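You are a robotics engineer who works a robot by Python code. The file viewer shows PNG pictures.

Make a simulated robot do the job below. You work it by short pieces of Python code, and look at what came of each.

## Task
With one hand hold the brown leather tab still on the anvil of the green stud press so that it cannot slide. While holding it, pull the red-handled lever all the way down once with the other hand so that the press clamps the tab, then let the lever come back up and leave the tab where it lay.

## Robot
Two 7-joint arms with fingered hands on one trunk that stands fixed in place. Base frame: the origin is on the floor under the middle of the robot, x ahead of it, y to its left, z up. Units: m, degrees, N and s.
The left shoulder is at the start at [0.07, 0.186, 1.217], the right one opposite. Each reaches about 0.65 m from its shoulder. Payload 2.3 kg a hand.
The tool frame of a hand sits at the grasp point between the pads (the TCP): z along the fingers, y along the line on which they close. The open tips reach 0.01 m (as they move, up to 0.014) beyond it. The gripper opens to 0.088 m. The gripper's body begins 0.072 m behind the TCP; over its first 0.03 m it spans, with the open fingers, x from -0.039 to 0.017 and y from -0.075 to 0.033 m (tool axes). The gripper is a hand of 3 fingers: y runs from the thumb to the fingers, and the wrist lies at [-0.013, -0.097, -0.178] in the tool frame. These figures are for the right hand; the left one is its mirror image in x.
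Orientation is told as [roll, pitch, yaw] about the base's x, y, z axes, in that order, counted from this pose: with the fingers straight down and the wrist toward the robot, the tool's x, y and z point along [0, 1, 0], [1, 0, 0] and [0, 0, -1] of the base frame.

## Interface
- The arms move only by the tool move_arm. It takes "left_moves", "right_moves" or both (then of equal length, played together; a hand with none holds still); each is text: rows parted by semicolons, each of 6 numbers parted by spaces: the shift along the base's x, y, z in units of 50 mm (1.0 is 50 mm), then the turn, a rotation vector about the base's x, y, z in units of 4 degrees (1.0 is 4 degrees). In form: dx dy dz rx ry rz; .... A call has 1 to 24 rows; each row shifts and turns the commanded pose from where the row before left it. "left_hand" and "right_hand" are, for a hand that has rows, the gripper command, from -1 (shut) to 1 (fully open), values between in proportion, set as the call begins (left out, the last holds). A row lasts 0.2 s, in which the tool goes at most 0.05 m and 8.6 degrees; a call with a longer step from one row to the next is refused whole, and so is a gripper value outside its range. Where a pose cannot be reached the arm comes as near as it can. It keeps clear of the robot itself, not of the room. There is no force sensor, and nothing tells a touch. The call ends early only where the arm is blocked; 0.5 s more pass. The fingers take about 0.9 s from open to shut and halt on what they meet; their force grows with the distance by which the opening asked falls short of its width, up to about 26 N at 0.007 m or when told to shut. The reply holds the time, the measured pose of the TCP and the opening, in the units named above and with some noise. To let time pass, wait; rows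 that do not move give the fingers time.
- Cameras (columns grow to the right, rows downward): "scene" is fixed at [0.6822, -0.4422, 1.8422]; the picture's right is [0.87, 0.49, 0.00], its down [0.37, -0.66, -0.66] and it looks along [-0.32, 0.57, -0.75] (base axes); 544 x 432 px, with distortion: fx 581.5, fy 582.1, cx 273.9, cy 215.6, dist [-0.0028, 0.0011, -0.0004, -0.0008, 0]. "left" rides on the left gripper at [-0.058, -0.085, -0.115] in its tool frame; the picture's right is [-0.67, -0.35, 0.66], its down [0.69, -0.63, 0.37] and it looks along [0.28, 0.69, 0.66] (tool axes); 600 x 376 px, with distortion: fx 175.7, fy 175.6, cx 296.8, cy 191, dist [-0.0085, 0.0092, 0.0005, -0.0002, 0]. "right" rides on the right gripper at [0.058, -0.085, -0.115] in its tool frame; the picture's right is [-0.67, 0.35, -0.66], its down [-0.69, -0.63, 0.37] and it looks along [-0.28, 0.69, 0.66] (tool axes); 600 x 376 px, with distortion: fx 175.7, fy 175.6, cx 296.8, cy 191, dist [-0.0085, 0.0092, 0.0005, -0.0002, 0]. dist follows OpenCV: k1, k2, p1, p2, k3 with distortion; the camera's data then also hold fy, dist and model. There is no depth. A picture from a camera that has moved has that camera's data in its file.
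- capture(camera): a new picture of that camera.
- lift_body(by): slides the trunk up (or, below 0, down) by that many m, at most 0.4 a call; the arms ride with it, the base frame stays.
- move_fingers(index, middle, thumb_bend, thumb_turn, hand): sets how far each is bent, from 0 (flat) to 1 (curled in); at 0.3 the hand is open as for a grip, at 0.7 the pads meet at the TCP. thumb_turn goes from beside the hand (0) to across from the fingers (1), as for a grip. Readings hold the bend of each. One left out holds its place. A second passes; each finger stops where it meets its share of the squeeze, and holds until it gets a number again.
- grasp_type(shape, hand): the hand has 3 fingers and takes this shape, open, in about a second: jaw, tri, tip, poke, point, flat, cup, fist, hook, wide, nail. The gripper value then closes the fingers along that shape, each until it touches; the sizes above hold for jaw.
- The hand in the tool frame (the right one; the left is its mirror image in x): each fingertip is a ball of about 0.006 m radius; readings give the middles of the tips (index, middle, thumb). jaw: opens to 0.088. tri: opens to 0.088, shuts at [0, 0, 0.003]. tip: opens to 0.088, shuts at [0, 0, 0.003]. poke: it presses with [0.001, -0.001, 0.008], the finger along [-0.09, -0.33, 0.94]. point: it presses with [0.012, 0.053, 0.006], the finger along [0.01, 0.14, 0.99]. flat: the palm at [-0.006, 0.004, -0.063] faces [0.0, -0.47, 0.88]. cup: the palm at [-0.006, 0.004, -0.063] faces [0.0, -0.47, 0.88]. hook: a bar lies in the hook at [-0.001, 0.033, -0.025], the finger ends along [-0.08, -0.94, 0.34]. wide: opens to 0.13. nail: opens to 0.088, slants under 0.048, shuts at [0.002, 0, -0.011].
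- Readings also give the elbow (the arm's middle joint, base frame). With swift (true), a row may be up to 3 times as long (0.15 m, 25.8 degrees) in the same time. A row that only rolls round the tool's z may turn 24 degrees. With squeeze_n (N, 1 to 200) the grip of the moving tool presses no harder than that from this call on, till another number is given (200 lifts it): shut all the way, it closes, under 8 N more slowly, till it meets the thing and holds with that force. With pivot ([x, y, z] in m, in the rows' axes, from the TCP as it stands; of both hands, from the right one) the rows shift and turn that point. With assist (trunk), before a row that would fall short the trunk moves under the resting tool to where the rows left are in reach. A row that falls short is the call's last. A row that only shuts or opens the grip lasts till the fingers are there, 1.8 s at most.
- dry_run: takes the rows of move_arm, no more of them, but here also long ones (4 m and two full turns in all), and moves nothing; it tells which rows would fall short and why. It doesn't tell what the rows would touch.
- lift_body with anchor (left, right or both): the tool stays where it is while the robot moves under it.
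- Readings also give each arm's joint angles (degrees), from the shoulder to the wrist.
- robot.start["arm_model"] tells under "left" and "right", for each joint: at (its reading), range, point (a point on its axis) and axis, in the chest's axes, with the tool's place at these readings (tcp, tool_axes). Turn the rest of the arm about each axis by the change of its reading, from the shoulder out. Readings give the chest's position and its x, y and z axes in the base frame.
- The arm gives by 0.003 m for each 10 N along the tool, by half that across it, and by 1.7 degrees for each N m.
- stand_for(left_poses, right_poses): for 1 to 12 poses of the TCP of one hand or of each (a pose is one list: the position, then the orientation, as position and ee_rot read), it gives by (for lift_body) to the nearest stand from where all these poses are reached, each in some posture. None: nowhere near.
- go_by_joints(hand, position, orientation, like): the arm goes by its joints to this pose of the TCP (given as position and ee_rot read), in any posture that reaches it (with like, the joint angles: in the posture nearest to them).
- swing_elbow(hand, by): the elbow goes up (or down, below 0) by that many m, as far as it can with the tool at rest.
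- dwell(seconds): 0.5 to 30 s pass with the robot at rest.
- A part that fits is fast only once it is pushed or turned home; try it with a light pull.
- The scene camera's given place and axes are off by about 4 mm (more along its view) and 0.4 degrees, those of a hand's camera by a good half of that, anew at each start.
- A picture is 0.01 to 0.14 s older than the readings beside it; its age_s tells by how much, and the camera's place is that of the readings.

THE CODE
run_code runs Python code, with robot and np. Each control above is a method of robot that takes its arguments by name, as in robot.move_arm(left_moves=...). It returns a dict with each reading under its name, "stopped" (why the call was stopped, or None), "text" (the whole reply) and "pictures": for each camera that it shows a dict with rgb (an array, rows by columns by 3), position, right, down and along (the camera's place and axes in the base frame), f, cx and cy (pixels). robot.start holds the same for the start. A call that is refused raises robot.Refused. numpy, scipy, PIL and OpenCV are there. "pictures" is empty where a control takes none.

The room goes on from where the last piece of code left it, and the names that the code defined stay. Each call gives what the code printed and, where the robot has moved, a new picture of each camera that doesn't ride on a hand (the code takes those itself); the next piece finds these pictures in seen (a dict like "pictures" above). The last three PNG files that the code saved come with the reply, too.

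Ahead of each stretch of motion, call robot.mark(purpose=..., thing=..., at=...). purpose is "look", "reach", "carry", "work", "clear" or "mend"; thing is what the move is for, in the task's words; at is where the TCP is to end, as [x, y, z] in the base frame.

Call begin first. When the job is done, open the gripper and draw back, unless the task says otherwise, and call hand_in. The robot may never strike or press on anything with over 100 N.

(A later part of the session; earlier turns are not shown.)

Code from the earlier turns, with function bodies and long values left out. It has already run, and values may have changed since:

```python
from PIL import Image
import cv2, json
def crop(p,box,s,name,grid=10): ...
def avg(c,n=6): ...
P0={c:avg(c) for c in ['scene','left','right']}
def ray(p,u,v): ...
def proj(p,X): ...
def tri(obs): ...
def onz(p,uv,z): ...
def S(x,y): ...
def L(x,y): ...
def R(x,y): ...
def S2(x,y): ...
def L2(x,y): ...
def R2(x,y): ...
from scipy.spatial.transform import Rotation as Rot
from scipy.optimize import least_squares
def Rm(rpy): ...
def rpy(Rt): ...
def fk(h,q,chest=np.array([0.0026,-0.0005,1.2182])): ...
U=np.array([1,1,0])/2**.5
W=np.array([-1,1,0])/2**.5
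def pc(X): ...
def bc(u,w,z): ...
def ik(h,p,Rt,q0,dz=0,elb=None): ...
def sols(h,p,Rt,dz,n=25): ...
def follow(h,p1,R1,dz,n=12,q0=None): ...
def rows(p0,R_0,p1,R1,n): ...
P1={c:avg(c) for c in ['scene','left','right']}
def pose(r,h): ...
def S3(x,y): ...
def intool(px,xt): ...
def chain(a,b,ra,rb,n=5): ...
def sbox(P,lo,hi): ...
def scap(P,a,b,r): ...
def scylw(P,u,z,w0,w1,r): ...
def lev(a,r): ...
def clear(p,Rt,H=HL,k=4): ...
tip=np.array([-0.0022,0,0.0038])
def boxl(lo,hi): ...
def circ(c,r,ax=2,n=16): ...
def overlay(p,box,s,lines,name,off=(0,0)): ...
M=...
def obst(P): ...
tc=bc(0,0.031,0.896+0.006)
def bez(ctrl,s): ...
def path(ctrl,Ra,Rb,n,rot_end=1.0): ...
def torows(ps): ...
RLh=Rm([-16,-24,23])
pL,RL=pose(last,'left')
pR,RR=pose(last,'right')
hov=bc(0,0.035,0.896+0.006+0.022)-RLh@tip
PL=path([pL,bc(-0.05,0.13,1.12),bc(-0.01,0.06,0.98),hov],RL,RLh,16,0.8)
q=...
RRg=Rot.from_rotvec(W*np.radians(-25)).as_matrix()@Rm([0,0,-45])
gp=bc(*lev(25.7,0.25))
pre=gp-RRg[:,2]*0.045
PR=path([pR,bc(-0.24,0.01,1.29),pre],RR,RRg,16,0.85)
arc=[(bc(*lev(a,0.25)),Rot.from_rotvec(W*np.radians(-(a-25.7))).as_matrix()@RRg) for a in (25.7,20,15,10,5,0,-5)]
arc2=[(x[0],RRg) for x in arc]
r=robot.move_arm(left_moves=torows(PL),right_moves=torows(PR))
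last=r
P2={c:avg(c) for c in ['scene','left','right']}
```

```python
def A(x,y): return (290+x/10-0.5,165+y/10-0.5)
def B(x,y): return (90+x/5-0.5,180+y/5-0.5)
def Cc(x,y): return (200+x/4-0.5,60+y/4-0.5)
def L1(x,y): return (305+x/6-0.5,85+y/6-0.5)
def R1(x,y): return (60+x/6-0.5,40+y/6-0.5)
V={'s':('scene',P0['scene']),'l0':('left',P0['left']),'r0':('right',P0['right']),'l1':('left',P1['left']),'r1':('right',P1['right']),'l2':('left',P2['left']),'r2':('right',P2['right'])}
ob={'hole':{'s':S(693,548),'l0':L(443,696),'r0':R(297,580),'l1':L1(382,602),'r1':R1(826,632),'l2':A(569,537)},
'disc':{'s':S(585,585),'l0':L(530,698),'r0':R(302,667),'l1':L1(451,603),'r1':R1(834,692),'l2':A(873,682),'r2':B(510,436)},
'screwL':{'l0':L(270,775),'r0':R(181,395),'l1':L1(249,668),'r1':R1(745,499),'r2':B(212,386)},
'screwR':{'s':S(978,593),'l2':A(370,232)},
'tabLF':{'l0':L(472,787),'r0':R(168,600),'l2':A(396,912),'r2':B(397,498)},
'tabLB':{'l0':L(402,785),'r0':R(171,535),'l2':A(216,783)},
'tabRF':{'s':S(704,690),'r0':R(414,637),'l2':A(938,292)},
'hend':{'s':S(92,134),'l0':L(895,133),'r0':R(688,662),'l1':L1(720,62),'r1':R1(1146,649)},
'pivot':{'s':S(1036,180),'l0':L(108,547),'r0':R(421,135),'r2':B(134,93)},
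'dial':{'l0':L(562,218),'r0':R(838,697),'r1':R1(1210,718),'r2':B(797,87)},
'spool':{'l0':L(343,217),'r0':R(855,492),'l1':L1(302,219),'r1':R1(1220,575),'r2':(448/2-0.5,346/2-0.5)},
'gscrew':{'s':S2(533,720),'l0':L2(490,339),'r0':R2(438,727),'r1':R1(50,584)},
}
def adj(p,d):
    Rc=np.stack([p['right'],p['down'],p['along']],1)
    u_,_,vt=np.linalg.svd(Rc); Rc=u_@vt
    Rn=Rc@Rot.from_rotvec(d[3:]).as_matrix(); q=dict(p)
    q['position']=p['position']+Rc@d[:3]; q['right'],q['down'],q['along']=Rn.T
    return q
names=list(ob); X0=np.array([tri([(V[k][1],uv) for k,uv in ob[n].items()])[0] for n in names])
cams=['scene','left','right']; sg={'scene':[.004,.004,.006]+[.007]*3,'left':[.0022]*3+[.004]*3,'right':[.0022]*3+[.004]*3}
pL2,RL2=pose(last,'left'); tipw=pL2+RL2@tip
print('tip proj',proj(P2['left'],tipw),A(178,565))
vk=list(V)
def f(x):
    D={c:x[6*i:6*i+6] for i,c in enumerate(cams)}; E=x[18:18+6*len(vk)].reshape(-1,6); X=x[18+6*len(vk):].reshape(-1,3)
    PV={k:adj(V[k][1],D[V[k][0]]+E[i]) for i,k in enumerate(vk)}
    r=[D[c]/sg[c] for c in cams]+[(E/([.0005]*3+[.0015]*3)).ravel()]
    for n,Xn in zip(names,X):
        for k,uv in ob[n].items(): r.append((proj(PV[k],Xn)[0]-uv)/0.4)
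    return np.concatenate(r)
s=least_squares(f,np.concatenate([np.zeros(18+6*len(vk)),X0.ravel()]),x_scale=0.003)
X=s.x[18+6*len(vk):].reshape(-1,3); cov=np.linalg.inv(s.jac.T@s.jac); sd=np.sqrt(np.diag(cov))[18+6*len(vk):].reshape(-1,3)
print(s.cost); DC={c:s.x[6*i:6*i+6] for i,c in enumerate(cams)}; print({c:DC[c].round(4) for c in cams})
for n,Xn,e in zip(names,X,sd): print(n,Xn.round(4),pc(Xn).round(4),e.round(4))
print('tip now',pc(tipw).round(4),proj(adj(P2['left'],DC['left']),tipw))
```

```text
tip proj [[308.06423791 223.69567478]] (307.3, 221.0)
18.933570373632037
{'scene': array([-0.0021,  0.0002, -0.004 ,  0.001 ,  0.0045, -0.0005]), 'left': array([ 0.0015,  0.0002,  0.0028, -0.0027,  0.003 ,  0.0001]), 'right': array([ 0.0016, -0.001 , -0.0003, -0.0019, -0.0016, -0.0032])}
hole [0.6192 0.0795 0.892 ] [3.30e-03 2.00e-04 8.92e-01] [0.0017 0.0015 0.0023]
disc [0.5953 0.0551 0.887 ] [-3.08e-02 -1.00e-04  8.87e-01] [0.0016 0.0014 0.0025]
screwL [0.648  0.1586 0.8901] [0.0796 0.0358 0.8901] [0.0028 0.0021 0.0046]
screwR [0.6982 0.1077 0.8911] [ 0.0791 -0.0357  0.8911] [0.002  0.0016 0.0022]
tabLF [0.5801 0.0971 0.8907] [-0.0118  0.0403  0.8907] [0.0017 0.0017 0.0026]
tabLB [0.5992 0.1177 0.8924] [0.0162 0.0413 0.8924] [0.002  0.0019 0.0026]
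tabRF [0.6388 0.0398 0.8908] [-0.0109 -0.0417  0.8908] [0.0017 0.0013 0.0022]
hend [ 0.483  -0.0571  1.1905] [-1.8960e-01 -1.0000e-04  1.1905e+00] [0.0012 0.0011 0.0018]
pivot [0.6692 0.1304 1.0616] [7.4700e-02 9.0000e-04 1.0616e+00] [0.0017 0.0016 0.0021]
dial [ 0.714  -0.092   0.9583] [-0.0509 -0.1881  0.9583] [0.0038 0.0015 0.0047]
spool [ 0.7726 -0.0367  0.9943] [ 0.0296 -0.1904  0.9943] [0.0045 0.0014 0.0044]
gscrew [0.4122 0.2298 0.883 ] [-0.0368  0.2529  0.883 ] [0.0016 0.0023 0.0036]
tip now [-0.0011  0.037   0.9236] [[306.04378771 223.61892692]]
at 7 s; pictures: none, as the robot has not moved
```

```python
r=robot.capture(camera='left'); print(r['text']); print(r.keys())
def campose(c,n=10):
    ps=[robot.capture(camera=c)['pictures'][c] for i in range(n)]
    a=np.array([p['position'] for p in ps]); return a.mean(0),a.std(0)
print(campose('left'))
pL,RL=pose(last,'left')
tgt=bc(0.0025,0.030,0.8980)-RLh@tip
robot.mark(purpose="reach",thing="brown leather tab",at=[float(x) for x in tgt])
ps=path([pL,tgt+[0,0,0.012],tgt],RLh,RLh,5)
r=robot.move_arm(left_moves=torows(ps)); last=r
print(r['text']); print('err',pose(r,'left')[0]-tgt)
P3={c:avg(c) for c in ['scene','left','right']}
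print(campose('left'))
crop(P3['left'],(270,160,390,265),10,'a.png')
crop(P3['right'],(110,220,230,320),8,'b.png')
```

```text
taken
dict_keys(['stopped', 'text', 'taken', 'pictures'])
(array([0.4784, 0.0301, 1.0076]), array([0., 0., 0.]))
time: 8.4
left_position: [0.596, 0.1019, 0.9005]
left_ee_rot: [-15.9, -23.9, 23.0]
left_opening: 0.0
left_shape: poke
left_bend: [0.71, 0.93, 1.0, 1.0]
left_fingertips: [[-0.0022, 0.0, 0.0038], [0.0081, -0.0024, -0.0394], [-0.0047, -0.0033, -0.0348]]
left_joint angles: [93.2, 8.2, 40.9, 68.4, -153.0, -48.6, 140.7]
left_elbow: [0.3024, 0.2028, 1.154]
right_position: [0.4968, -0.0445, 1.2158]
right_ee_rot: [24.9, -0.2, -45.0]
right_opening: 0.0878
right_shape: jaw
right_bend: [0.3, 0.3, 0.3, 0.97]
right_fingertips: [[0.0048, 0.0483, 0.0019], [-0.0092, 0.0501, 0.0024], [0.0002, -0.0504, 0.0009]]
right_joint angles: [146.1, 4.1, 55.3, 68.1, -69.6, -74.2, 105.3]
right_elbow: [0.2065, -0.1817, 1.343]
left joints allow a turn about the tool's z of: [10.0, -50.0]
trunk travel left (down, up): [-0.715, 0.125]
chest position: [0.0077, -0.0004, 1.1571]
chest axes: [[1.0, 0.0, -0.0059], [0.0, 1.0, -0.0004], [0.0059, 0.0004, 1.0]]
err [ 0.00082158 -0.00050764 -0.00028302]
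(array([0.4878, 0.0272, 0.9822]), array([0.00000000e+00, 3.46944695e-18, 0.00000000e+00]))
at 8 s; pictures: scene, a.png, b.png
```

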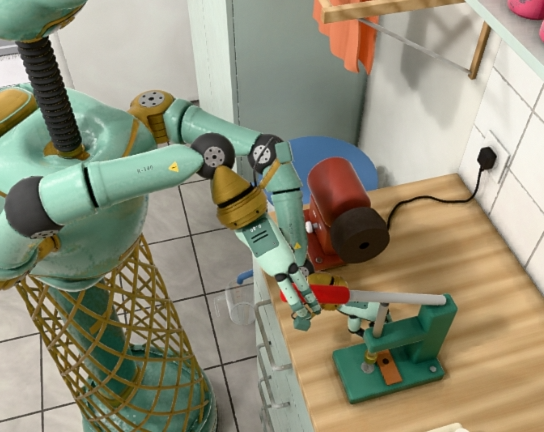

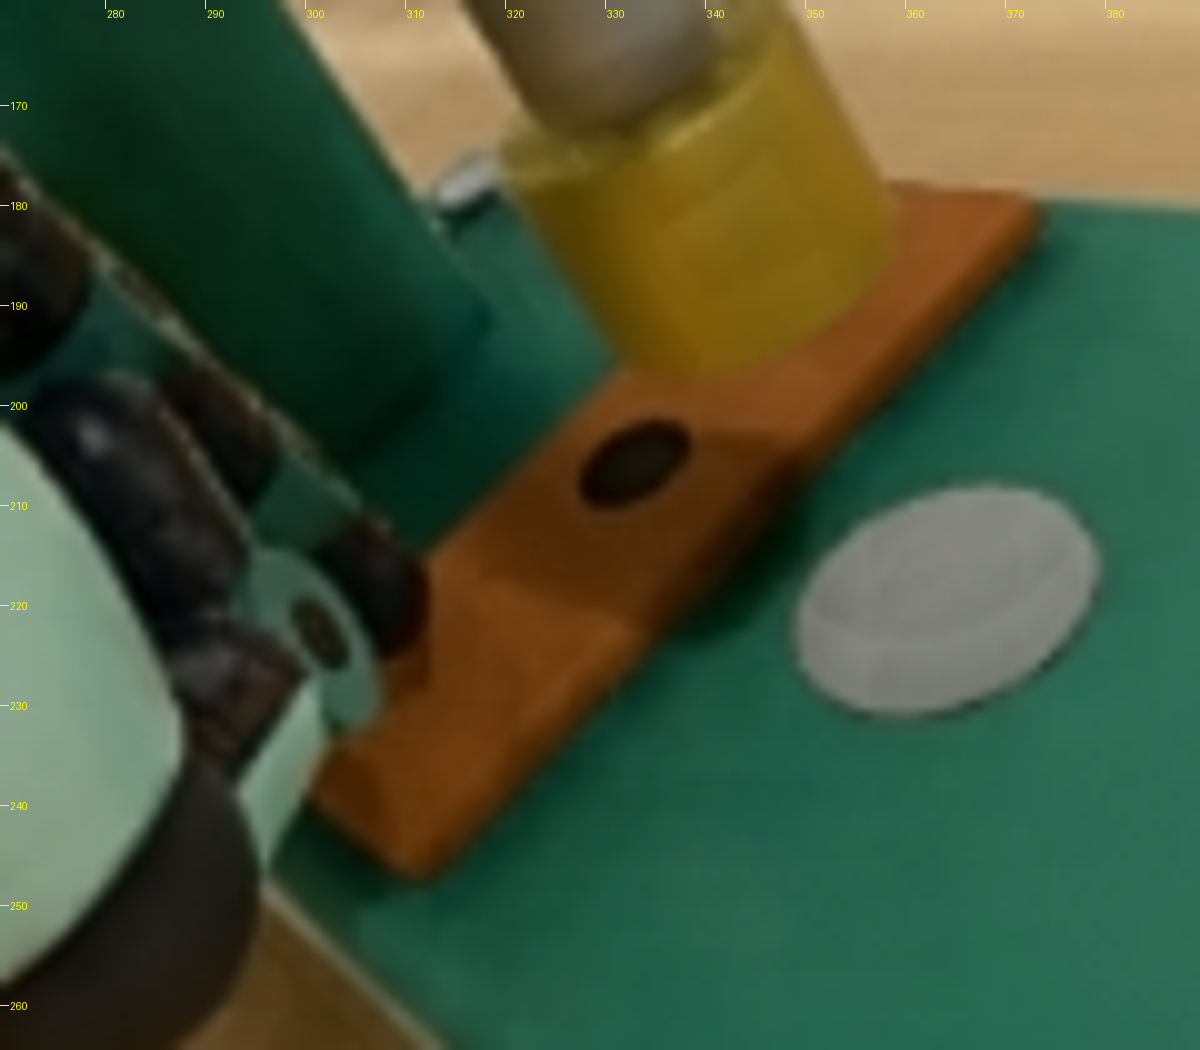

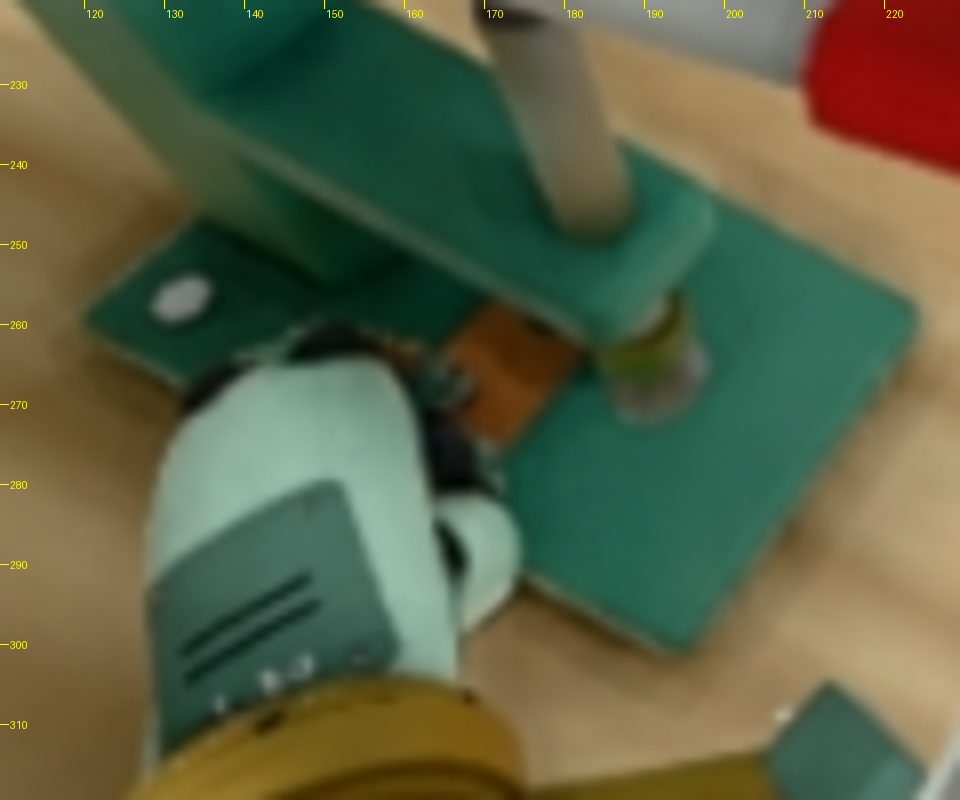

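```python
robot.mark(purpose="work",thing="brown leather tab",at=[float(x) for x in tgt-[0,0,0.004]])
before=last
r=robot.move_arm(left_moves="0 0 -0.04 0 0 0; 0 0 -0.04 0 0 0"); last=r
print(r['text']); print('moved',pose(r,'left')[0]-pose(before,'left')[0])
P4={c:avg(c) for c in ['left']}
crop(P4['left'],(270,160,390,265),10,'a.png')
def shift(pa,pb,box):
    a=cv2.cvtColor(pa['rgb'],cv2.COLOR_RGB2GRAY).astype(np.float32); b=cv2.cvtColor(pb['rgb'],cv2.COLOR_RGB2GRAY).astype(np.float32)
    t=a[box[1]:box[3],box[0]:box[2]]
    m=cv2.matchTemplate(b[box[1]-12:box[3]+12,box[0]-12:box[2]+12],t,cv2.TM_CCOEFF_NORMED); _,mx,_,loc=cv2.minMaxLoc(m)
    w=np.array([[1,0,box[0]-12+loc[0]],[0,1,box[1]-12+loc[1]]],np.float32)
    cc,w=cv2.findTransformECC(t,b,w,cv2.MOTION_TRANSLATION,(3,100,1e-6),None,1)
    return (w[:,2]-box[:2]).round(2),round(cc,3)
print('disc',shift(P3['left'],P4['left'],(345,204,384,236)),'hole',shift(P3['left'],P4['left'],(324,199,342,213)))
d=bc(-0.031,0,0.887); print('expected for 4 mm',proj(P3['left'],d+[0,0,0.004])-proj(P3['left'],d))
```

```text
time: 9.2
left_position: [0.5958, 0.1019, 0.8974]
left_ee_rot: [-15.9, -23.9, 23.0]
left_opening: 0.0
left_shape: poke
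left_bend: [0.71, 0.93, 1.0, 1.0]
left_fingertips: [[-0.0022, 0.0, 0.0038], [0.0081, -0.0024, -0.0394], [-0.0047, -0.0033, -0.0348]]
left_joint angles: [92.3, 7.9, 40.8, 67.4, -153.5, -48.3, 141.0]
left_elbow: [0.2976, 0.202, 1.1465]
right_position: [0.4968, -0.0445, 1.2157]
right_ee_rot: [24.9, -0.2, -45.0]
right_opening: 0.0878
right_shape: jaw
right_bend: [0.3, 0.3, 0.3, 0.97]
right_fingertips: [[0.0048, 0.0483, 0.0019], [-0.0092, 0.0501, 0.0024], [0.0002, -0.0504, 0.0009]]
right_joint angles: [146.1, 4.1, 55.3, 68.1, -69.6, -74.2, 105.3]
right_elbow: [0.2065, -0.1817, 1.343]
left joints allow a turn about the tool's z of: [10.0, -40.0]
trunk travel left (down, up): [-0.715, 0.125]
chest position: [0.0077, -0.0004, 1.1571]
chest axes: [[1.0, 0.0, -0.0059], [0.0, 1.0, -0.0004], [0.0059, 0.0004, 1.0]]
moved [-0.0002  0.     -0.0031]
disc (array([-1.83, -3.34]), 0.993) hole (array([-1.89, -3.04]), 0.99)
expected for 4 mm [[-2.15195393 -3.60314964]]
at 9 s; pictures: scene, a.png
```

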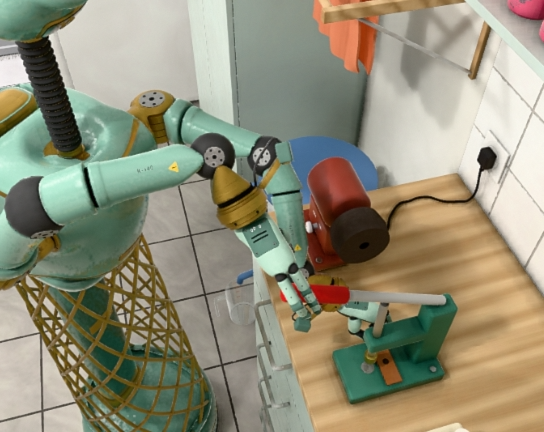

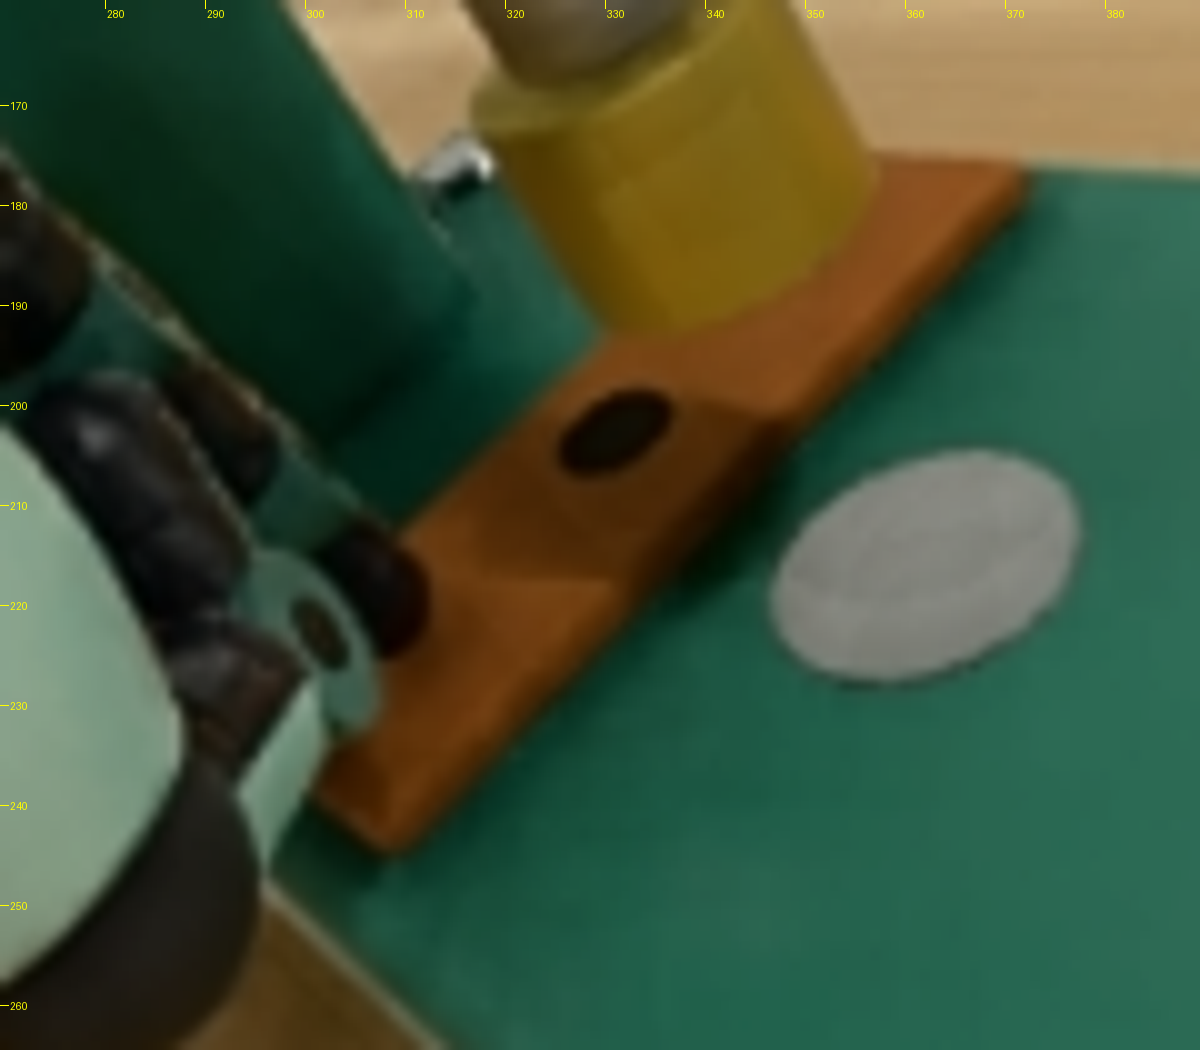

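```python
robot.mark(purpose="work",thing="brown leather tab",at=[0.596,0.102,0.896])
before=last
r=robot.move_arm(left_moves="0 0 -0.035 0 0 0; 0 0 -0.035 0 0 0"); last=r
print(r['text']); print('moved',pose(r,'left')[0]-pose(before,'left')[0])
P5={c:avg(c) for c in ['left','scene','right']}
crop(P5['left'],(270,160,390,265),10,'a.png')
print('disc',shift(P4['left'],P5['left'],(343,201,382,233)),'hole',shift(P4['left'],P5['left'],(322,196,340,210)))
print('scene tab',shift(P0['scene'],P5['scene'],(376,354,404,388)))
```

```text
time: 10.1
left_position: [0.596, 0.1019, 0.8962]
left_ee_rot: [-15.8, -24.2, 23.3]
left_opening: 0.0
left_shape: poke
left_bend: [0.7, 0.93, 1.0, 1.0]
left_fingertips: [[-0.0011, 0.001, 0.0031], [0.0081, -0.0024, -0.0394], [-0.0047, -0.0033, -0.0348]]
left_joint angles: [91.8, 7.7, 40.8, 66.7, -153.7, -48.1, 141.1]
left_elbow: [0.2978, 0.2017, 1.1479]
right_position: [0.4964, -0.0435, 1.2144]
right_ee_rot: [24.9, -0.2, -45.0]
right_opening: 0.0878
right_shape: jaw
right_bend: [0.3, 0.3, 0.3, 0.97]
right_fingertips: [[0.0048, 0.0483, 0.0019], [-0.0092, 0.0501, 0.0024], [0.0002, -0.0504, 0.0009]]
right_joint angles: [145.8, 4.0, 55.2, 67.7, -69.6, -74.2, 105.1]
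right_elbow: [0.209, -0.1848, 1.3411]
left joints allow a turn about the tool's z of: [10.0, -50.0]
trunk travel left (down, up): [-0.715, 0.125]
chest position: [0.005, 0.0001, 1.1583]
chest axes: [[1.0, 0.0, -0.0041], [0.0, 1.0, 0.0001], [0.0041, -0.0001, 1.0]]
moved [ 0.0002  0.     -0.0012]
disc (array([-1.24, -1.32]), 0.992) hole (array([-0.75, -0.93]), 0.993)
scene tab (array([-0.04, -0.03]), 0.986)
at 10 s; pictures: scene, a.png
```

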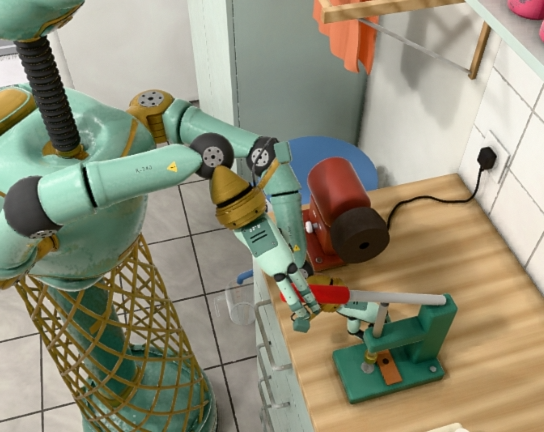

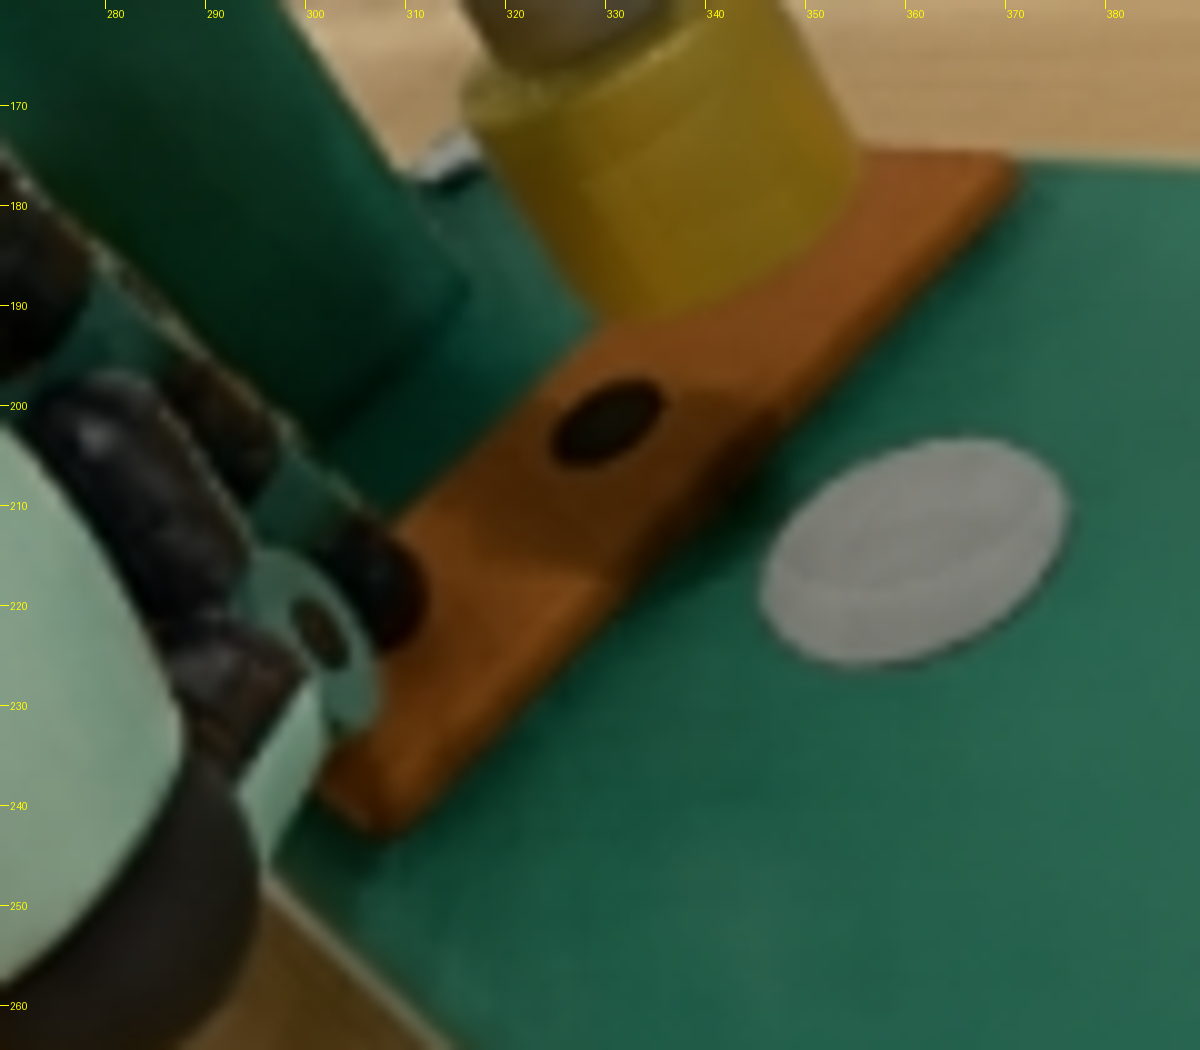

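```python
PIV=np.array([0.071,0,1.0635])
def lev(a,r): a=np.radians(a); return PIV+np.array([-r*np.cos(a),0,r*np.sin(a)])
def circl(a,r,rad,n=20):
    c=lev(a,r); a_=np.radians(a); e1=np.array([np.sin(a_),0,np.cos(a_)]); e2=np.array([0,1,0])
    p=[c+rad*(np.cos(t)*e1+np.sin(t)*e2) for t in np.linspace(0,2*np.pi,n+1)]
    return list(zip(p[:-1],p[1:]))
def levmodel(a): return [(lev(a,0),lev(a,0.29))]+sum([circl(a,r,0.0125) for r in (0.19,0.22,0.25,0.29)],[])+circl(a,0.0,0.0075)+circl(a,0.1,0.0075)
pR,RR=pose(last,'right')
tips=[]
for t in last['right_fingertips']:
    c=pc(pR+RR@np.array(t)); print(c.round(4)); tips+=circ(c,0.006)+circ(c,0.006,1)+circ(c,0.006,0)
overlay(adj(P5['right'],DC['right']),(90,150,340,310),5,levmodel(26)+tips,'a.png')
overlay(adj(P5['scene'],DC['scene']),(260,250,470,400),6,levmodel(26)+tips,'b.png')
Image.fromarray(P5['left']['rgb']).resize((1200,752),Image.LANCZOS).save('c.png')
```

```text
[-0.1653 -0.0482  1.2149]
[-0.1778 -0.0501  1.2085]
[-0.1699  0.0505  1.2135]
at 10 s; pictures: a.png, b.png, c.png
```

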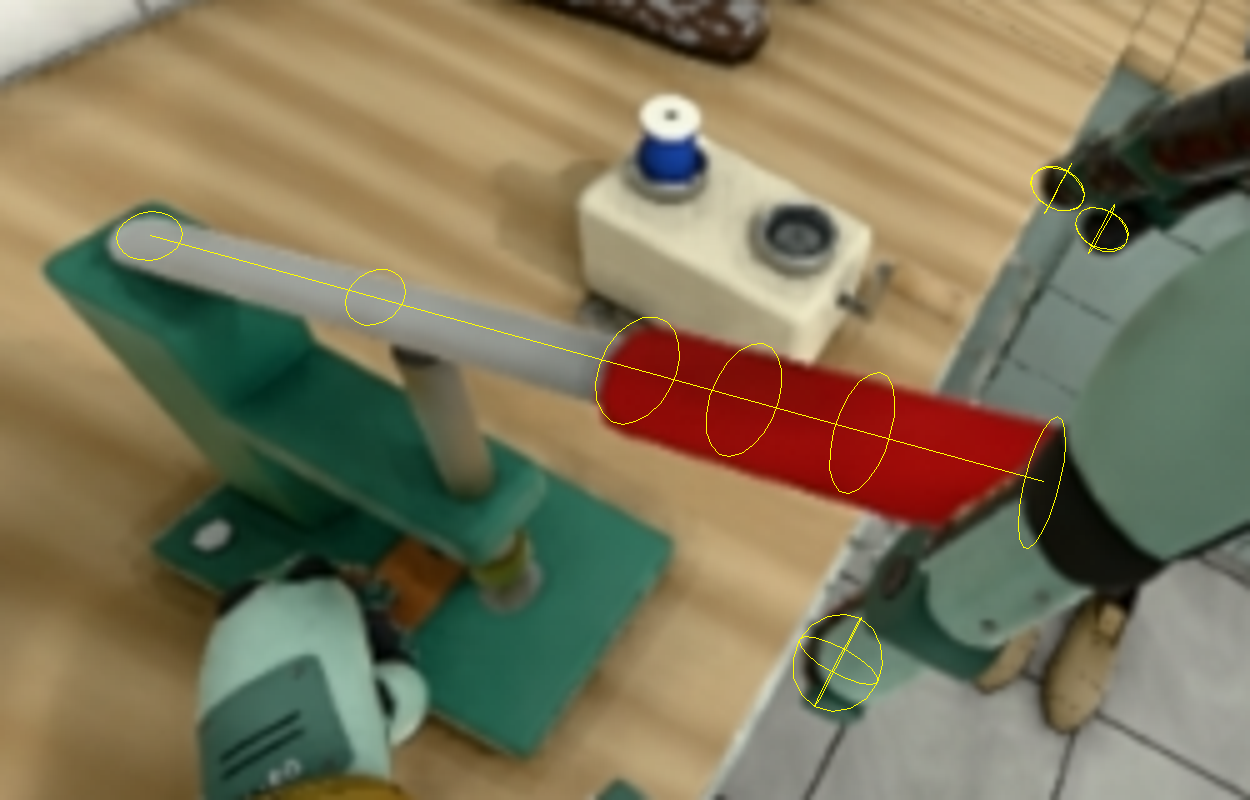

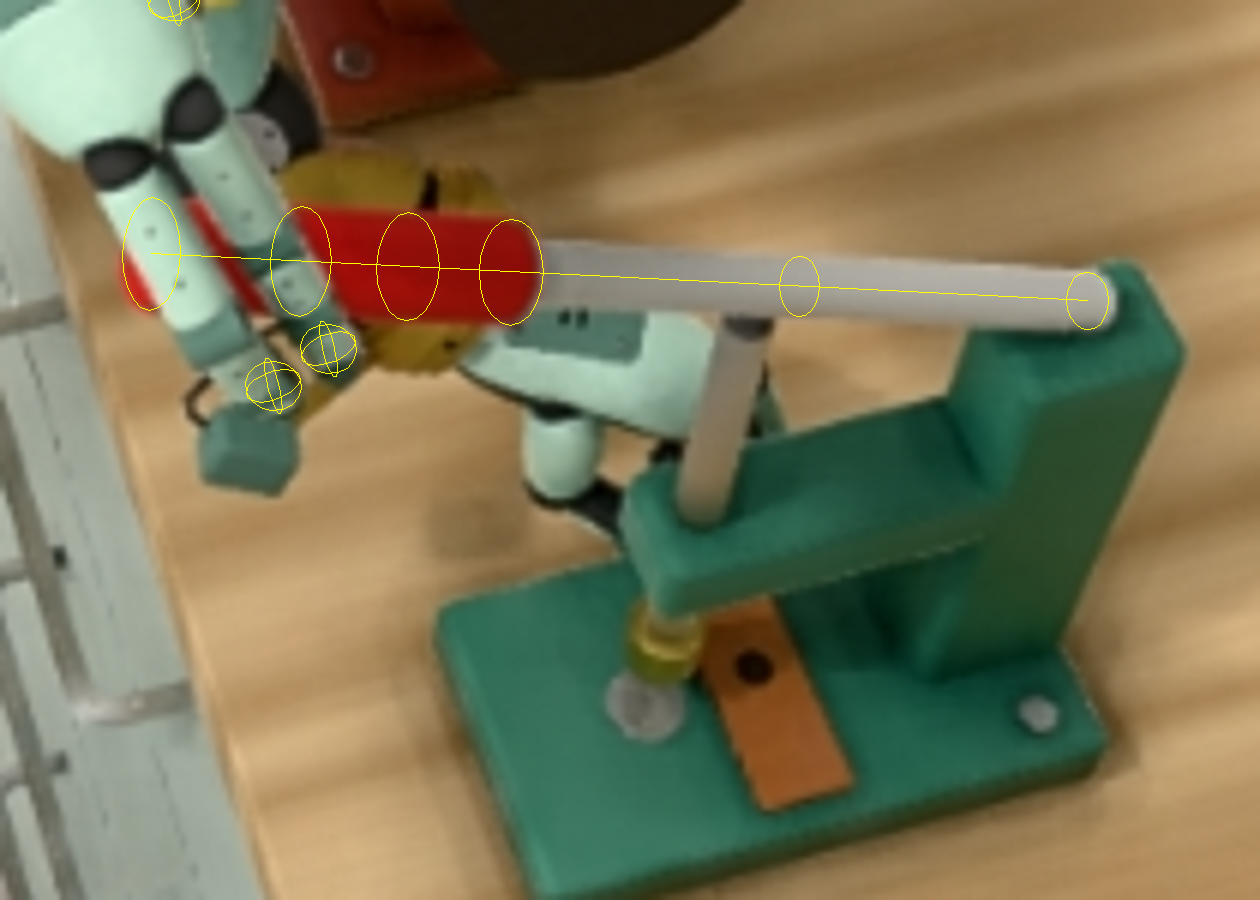

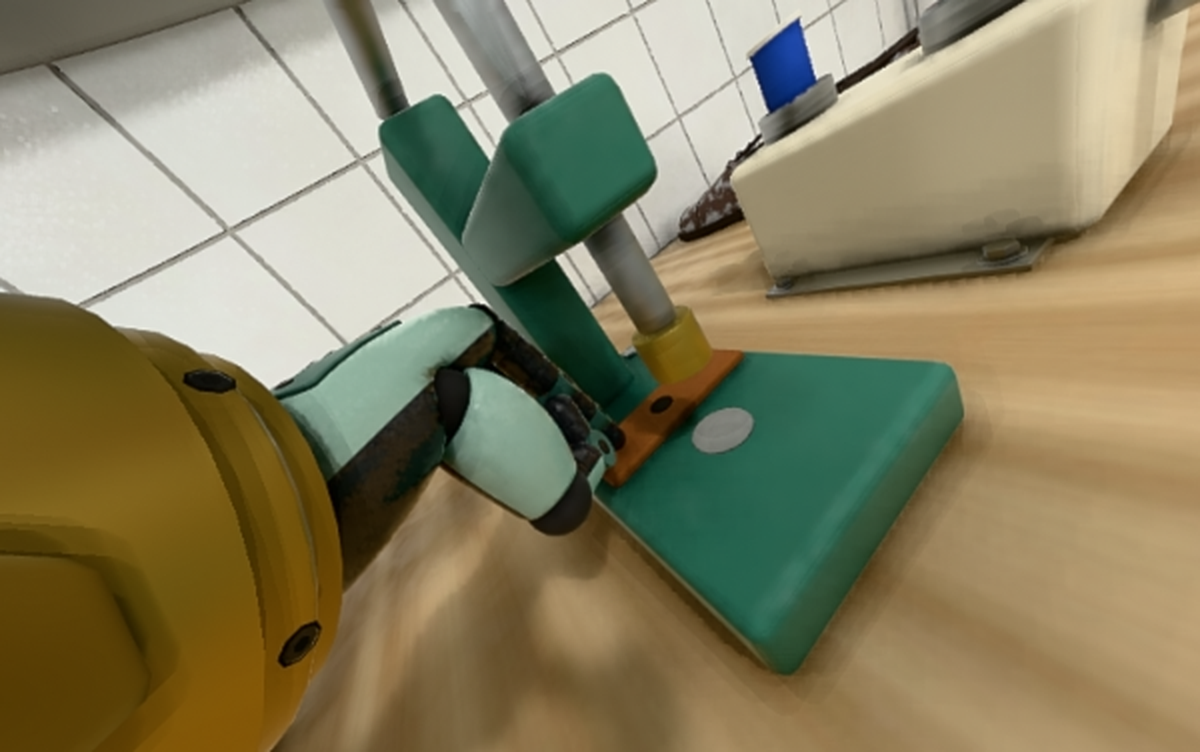

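```python
def nrm(a): a=np.radians(a); return np.array([np.sin(a),0,np.cos(a)])
A0=25.7
def gpose(a):
    return bc(*(lev(a,0.25)-0.002*nrm(a))), Rot.from_rotvec(W*np.radians(-(A0-a))).as_matrix()@RRg
g0=gpose(A0)[0]
pR=np.array([0.4967,-0.0442,1.2153])
robot.mark(purpose="reach",thing="red-handled lever",at=[float(x) for x in g0])
ps=path([pR,g0],RRg,RRg,4)
r=robot.move_arm(right_moves=torows(ps),left_moves="0 0 -0.02 0 0 0; 0 0 -0.02 0 0 0; 0 0 0 0 0 0; 0 0 0 0 0 0")
print(r['stopped'],pose(r,'right')[0]-g0,r['left_position'],r['left_fingertips'][0])
if r['stopped'] is None:
    r=robot.move_arm(right_moves="0 0 0 0 0 0",right_hand=-1)
last=r; print(r['text'])
P6={c:avg(c,4) for c in ['left','scene','right']}
overlay(adj(P6['right'],DC['right']),(90,130,380,310),4,levmodel(A0)[:1],'a.png')
overlay(adj(P6['scene'],DC['scene']),(260,250,470,400),6,levmodel(A0)[:1],'b.png')
crop(P6['left'],(270,160,390,265),8,'c.png')
print('scene tab',shift(P0['scene'],P6['scene'],(376,354,404,388)))
```

```text
None [-0.00210188 -0.00020188 -0.00021262] [0.5968, 0.1028, 0.8974] [-0.0014, 0.0009, 0.0018]
time: 15.8
left_position: [0.5946, 0.1022, 0.8971]
left_ee_rot: [-15.8, -24.3, 23.3]
left_opening: 0.0
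left_shape: poke
left_bend: [0.7, 0.93, 1.0, 1.0]
left_fingertips: [[-0.0023, 0.0012, 0.0028], [0.0081, -0.0024, -0.0394], [-0.0051, -0.0028, -0.0345]]
left_joint angles: [91.5, 7.6, 40.7, 65.9, -153.7, -47.8, 141.0]
left_elbow: [0.2971, 0.2, 1.1432]
right_position: [0.5045, -0.0333, 1.1679]
right_ee_rot: [24.8, 0.0, -45.2]
right_opening: 0.0128
right_shape: jaw
right_bend: [0.61, 0.68, 0.61, 1.0]
right_fingertips: [[0.0085, 0.0155, 0.0028], [-0.0086, 0.0092, 0.0029], [0.0003, -0.0161, 0.003]]
right_joint angles: [142.3, 1.6, 51.5, 73.0, -72.0, -67.6, 113.0]
right_elbow: [0.2201, -0.1752, 1.3311]
right joints allow a turn about the tool's z of: [30.0, -140.0]
trunk travel left (down, up): [-0.715, 0.125]
chest position: [0.0039, -0.0023, 1.1579]
chest axes: [[1.0, -0.0002, -0.0027], [0.0002, 1.0, 0.0015], [0.0027, -0.0015, 1.0]]
scene tab (array([-0.01,  0.04]), 0.983)
at 16 s; pictures: scene, a.png, b.png, c.png
```

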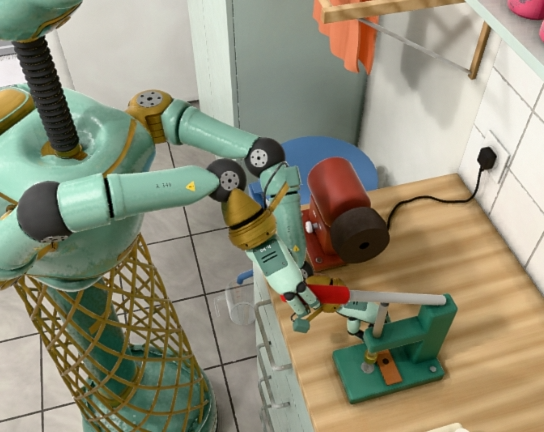

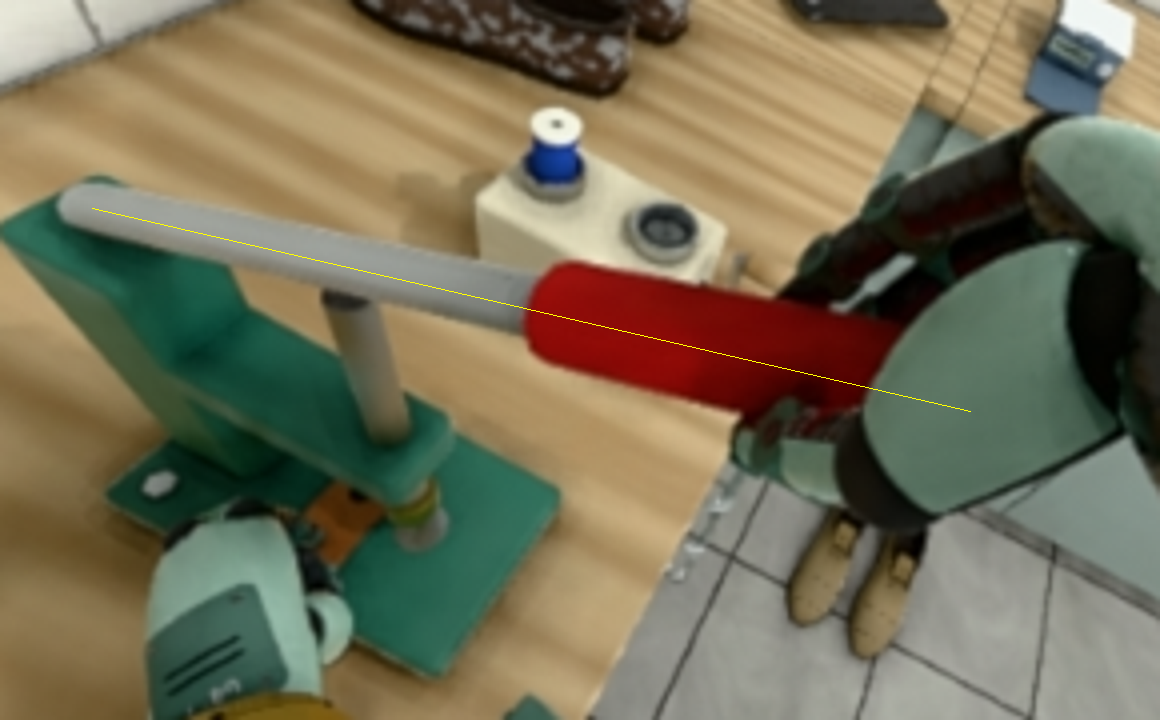

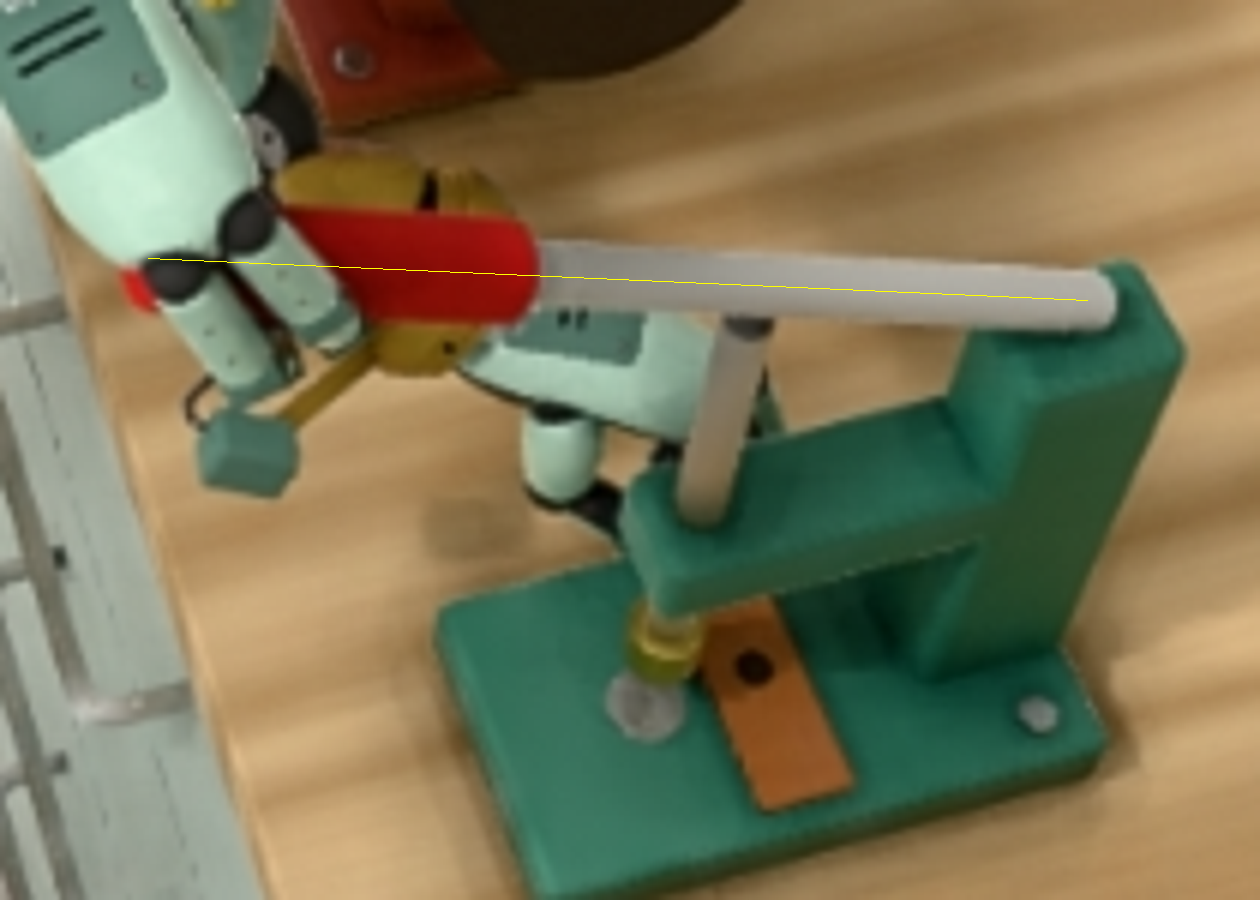

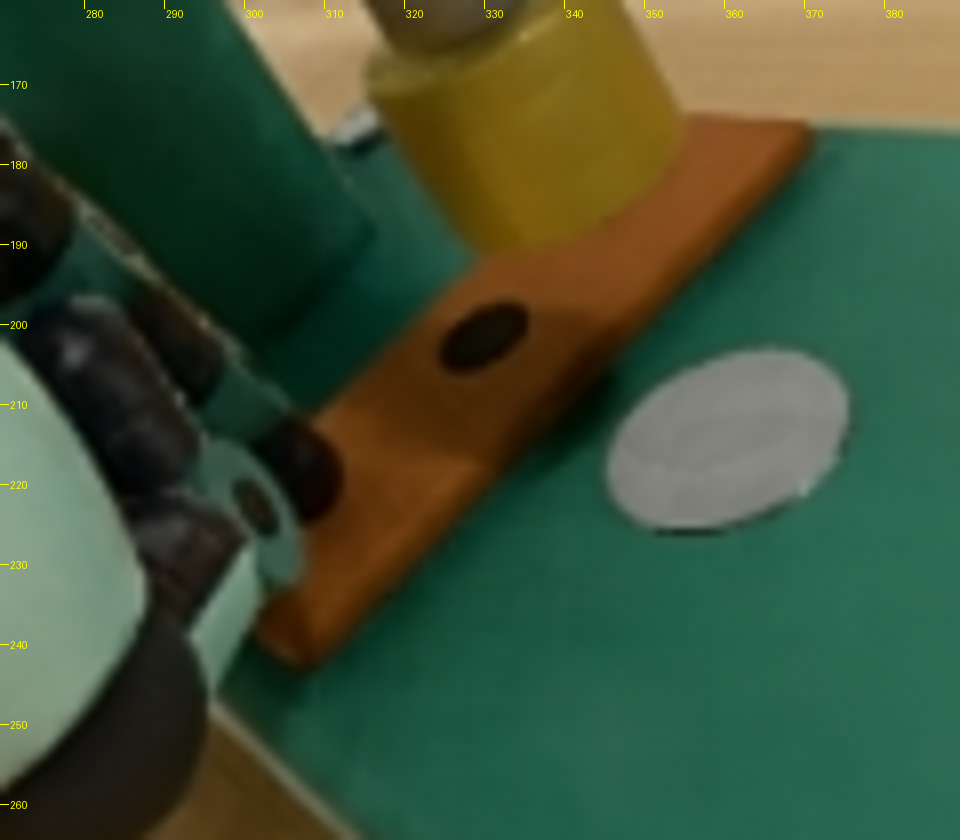

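```python
def arcrows(a0,a1,n,ease=True):
    ts=np.linspace(0,1,n+1)
    if ease: ts=0.5*ts+0.5*(3*ts**2-2*ts**3)
    return torows([gpose(a0+(a1-a0)*t) for t in ts])
def lever_angle(p):
    # angle of the grey rod from the scene picture
    q=adj(p,DC['scene']); im=p['rgb'].astype(float); best=[]
    g=np.exp(-((im.max(2)-im.min(2))/22)**2)*(im.mean(2)>100)
    from scipy.ndimage import map_coordinates
    As=np.arange(-15,30,0.1)
    for a in As:
        pts_=np.array([bc(*(lev(a,r)+nrm(a)*o)) for r in np.linspace(0.12,0.18,14) for o in np.linspace(-0.011,0.011,9)])
        uv=proj(q,pts_); best.append(map_coordinates(g,[uv[:,1],uv[:,0]],order=1).mean())
    best=np.array(best); w=np.clip(best-0.85*best.max(),0,None)
    return round(float((As*w).sum()/w.sum()),2)
print('rest',lever_angle(P0['scene']),'gripped',lever_angle(P6['scene']))
robot.mark(purpose="work",thing="red-handled lever",at=[float(x) for x in gpose(19)[0]])
r=robot.move_arm(right_moves=arcrows(A0,19,5)); last=r; acur=19
def report(r):
    print(r['stopped'],'t',r['time'])
    print('R err (u,w,z)',(pc(pose(r,'right')[0])-pc(gpose(acur)[0])).round(4),'rot err',np.degrees(Rot.from_matrix(pose(r,'right')[1]@gpose(acur)[1].T).as_rotvec()).round(1),r['right_fingertips'])
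    print('L',r['left_position'],r['left_ee_rot'],r['left_fingertips'][0],'chest',r['chest position'],r['chest axes'][2])
    Pn={c:avg(c,4) for c in ['left','scene','right']}
    print('lever',lever_angle(Pn['scene']),'tab',shift(P0['scene'],Pn['scene'],(380,368,404,388)))
    crop(Pn['right'],(60,130,380,330),4,'a.png',0)
    crop(Pn['scene'],(250,260,470,410),5,'b.png',0)
    crop(Pn['left'],(250,120,400,265),7,'c.png')
    return Pn
P7=report(r)
```

```text
rest 26.27 gripped 25.55
None t 18.0
R err (u,w,z) [-0.0001  0.0013 -0.0005] rot err [-0.  -0.   0.1] [[0.0064, 0.0, 0.0008], [-0.0079, 0.0005, 0.0017], [0.0001, 0.0019, -0.0012]]
L [0.5962, 0.1019, 0.896] [-16.0, -24.2, 23.3] [-0.0029, 0.0017, 0.0034] chest [0.0027, -0.0002, 1.1584] [0.0019, -0.0003, 1.0]
lever 25.72 tab (array([-0.08, -0.03]), 0.988)
at 18 s; pictures: scene, a.png, b.png, c.png
```

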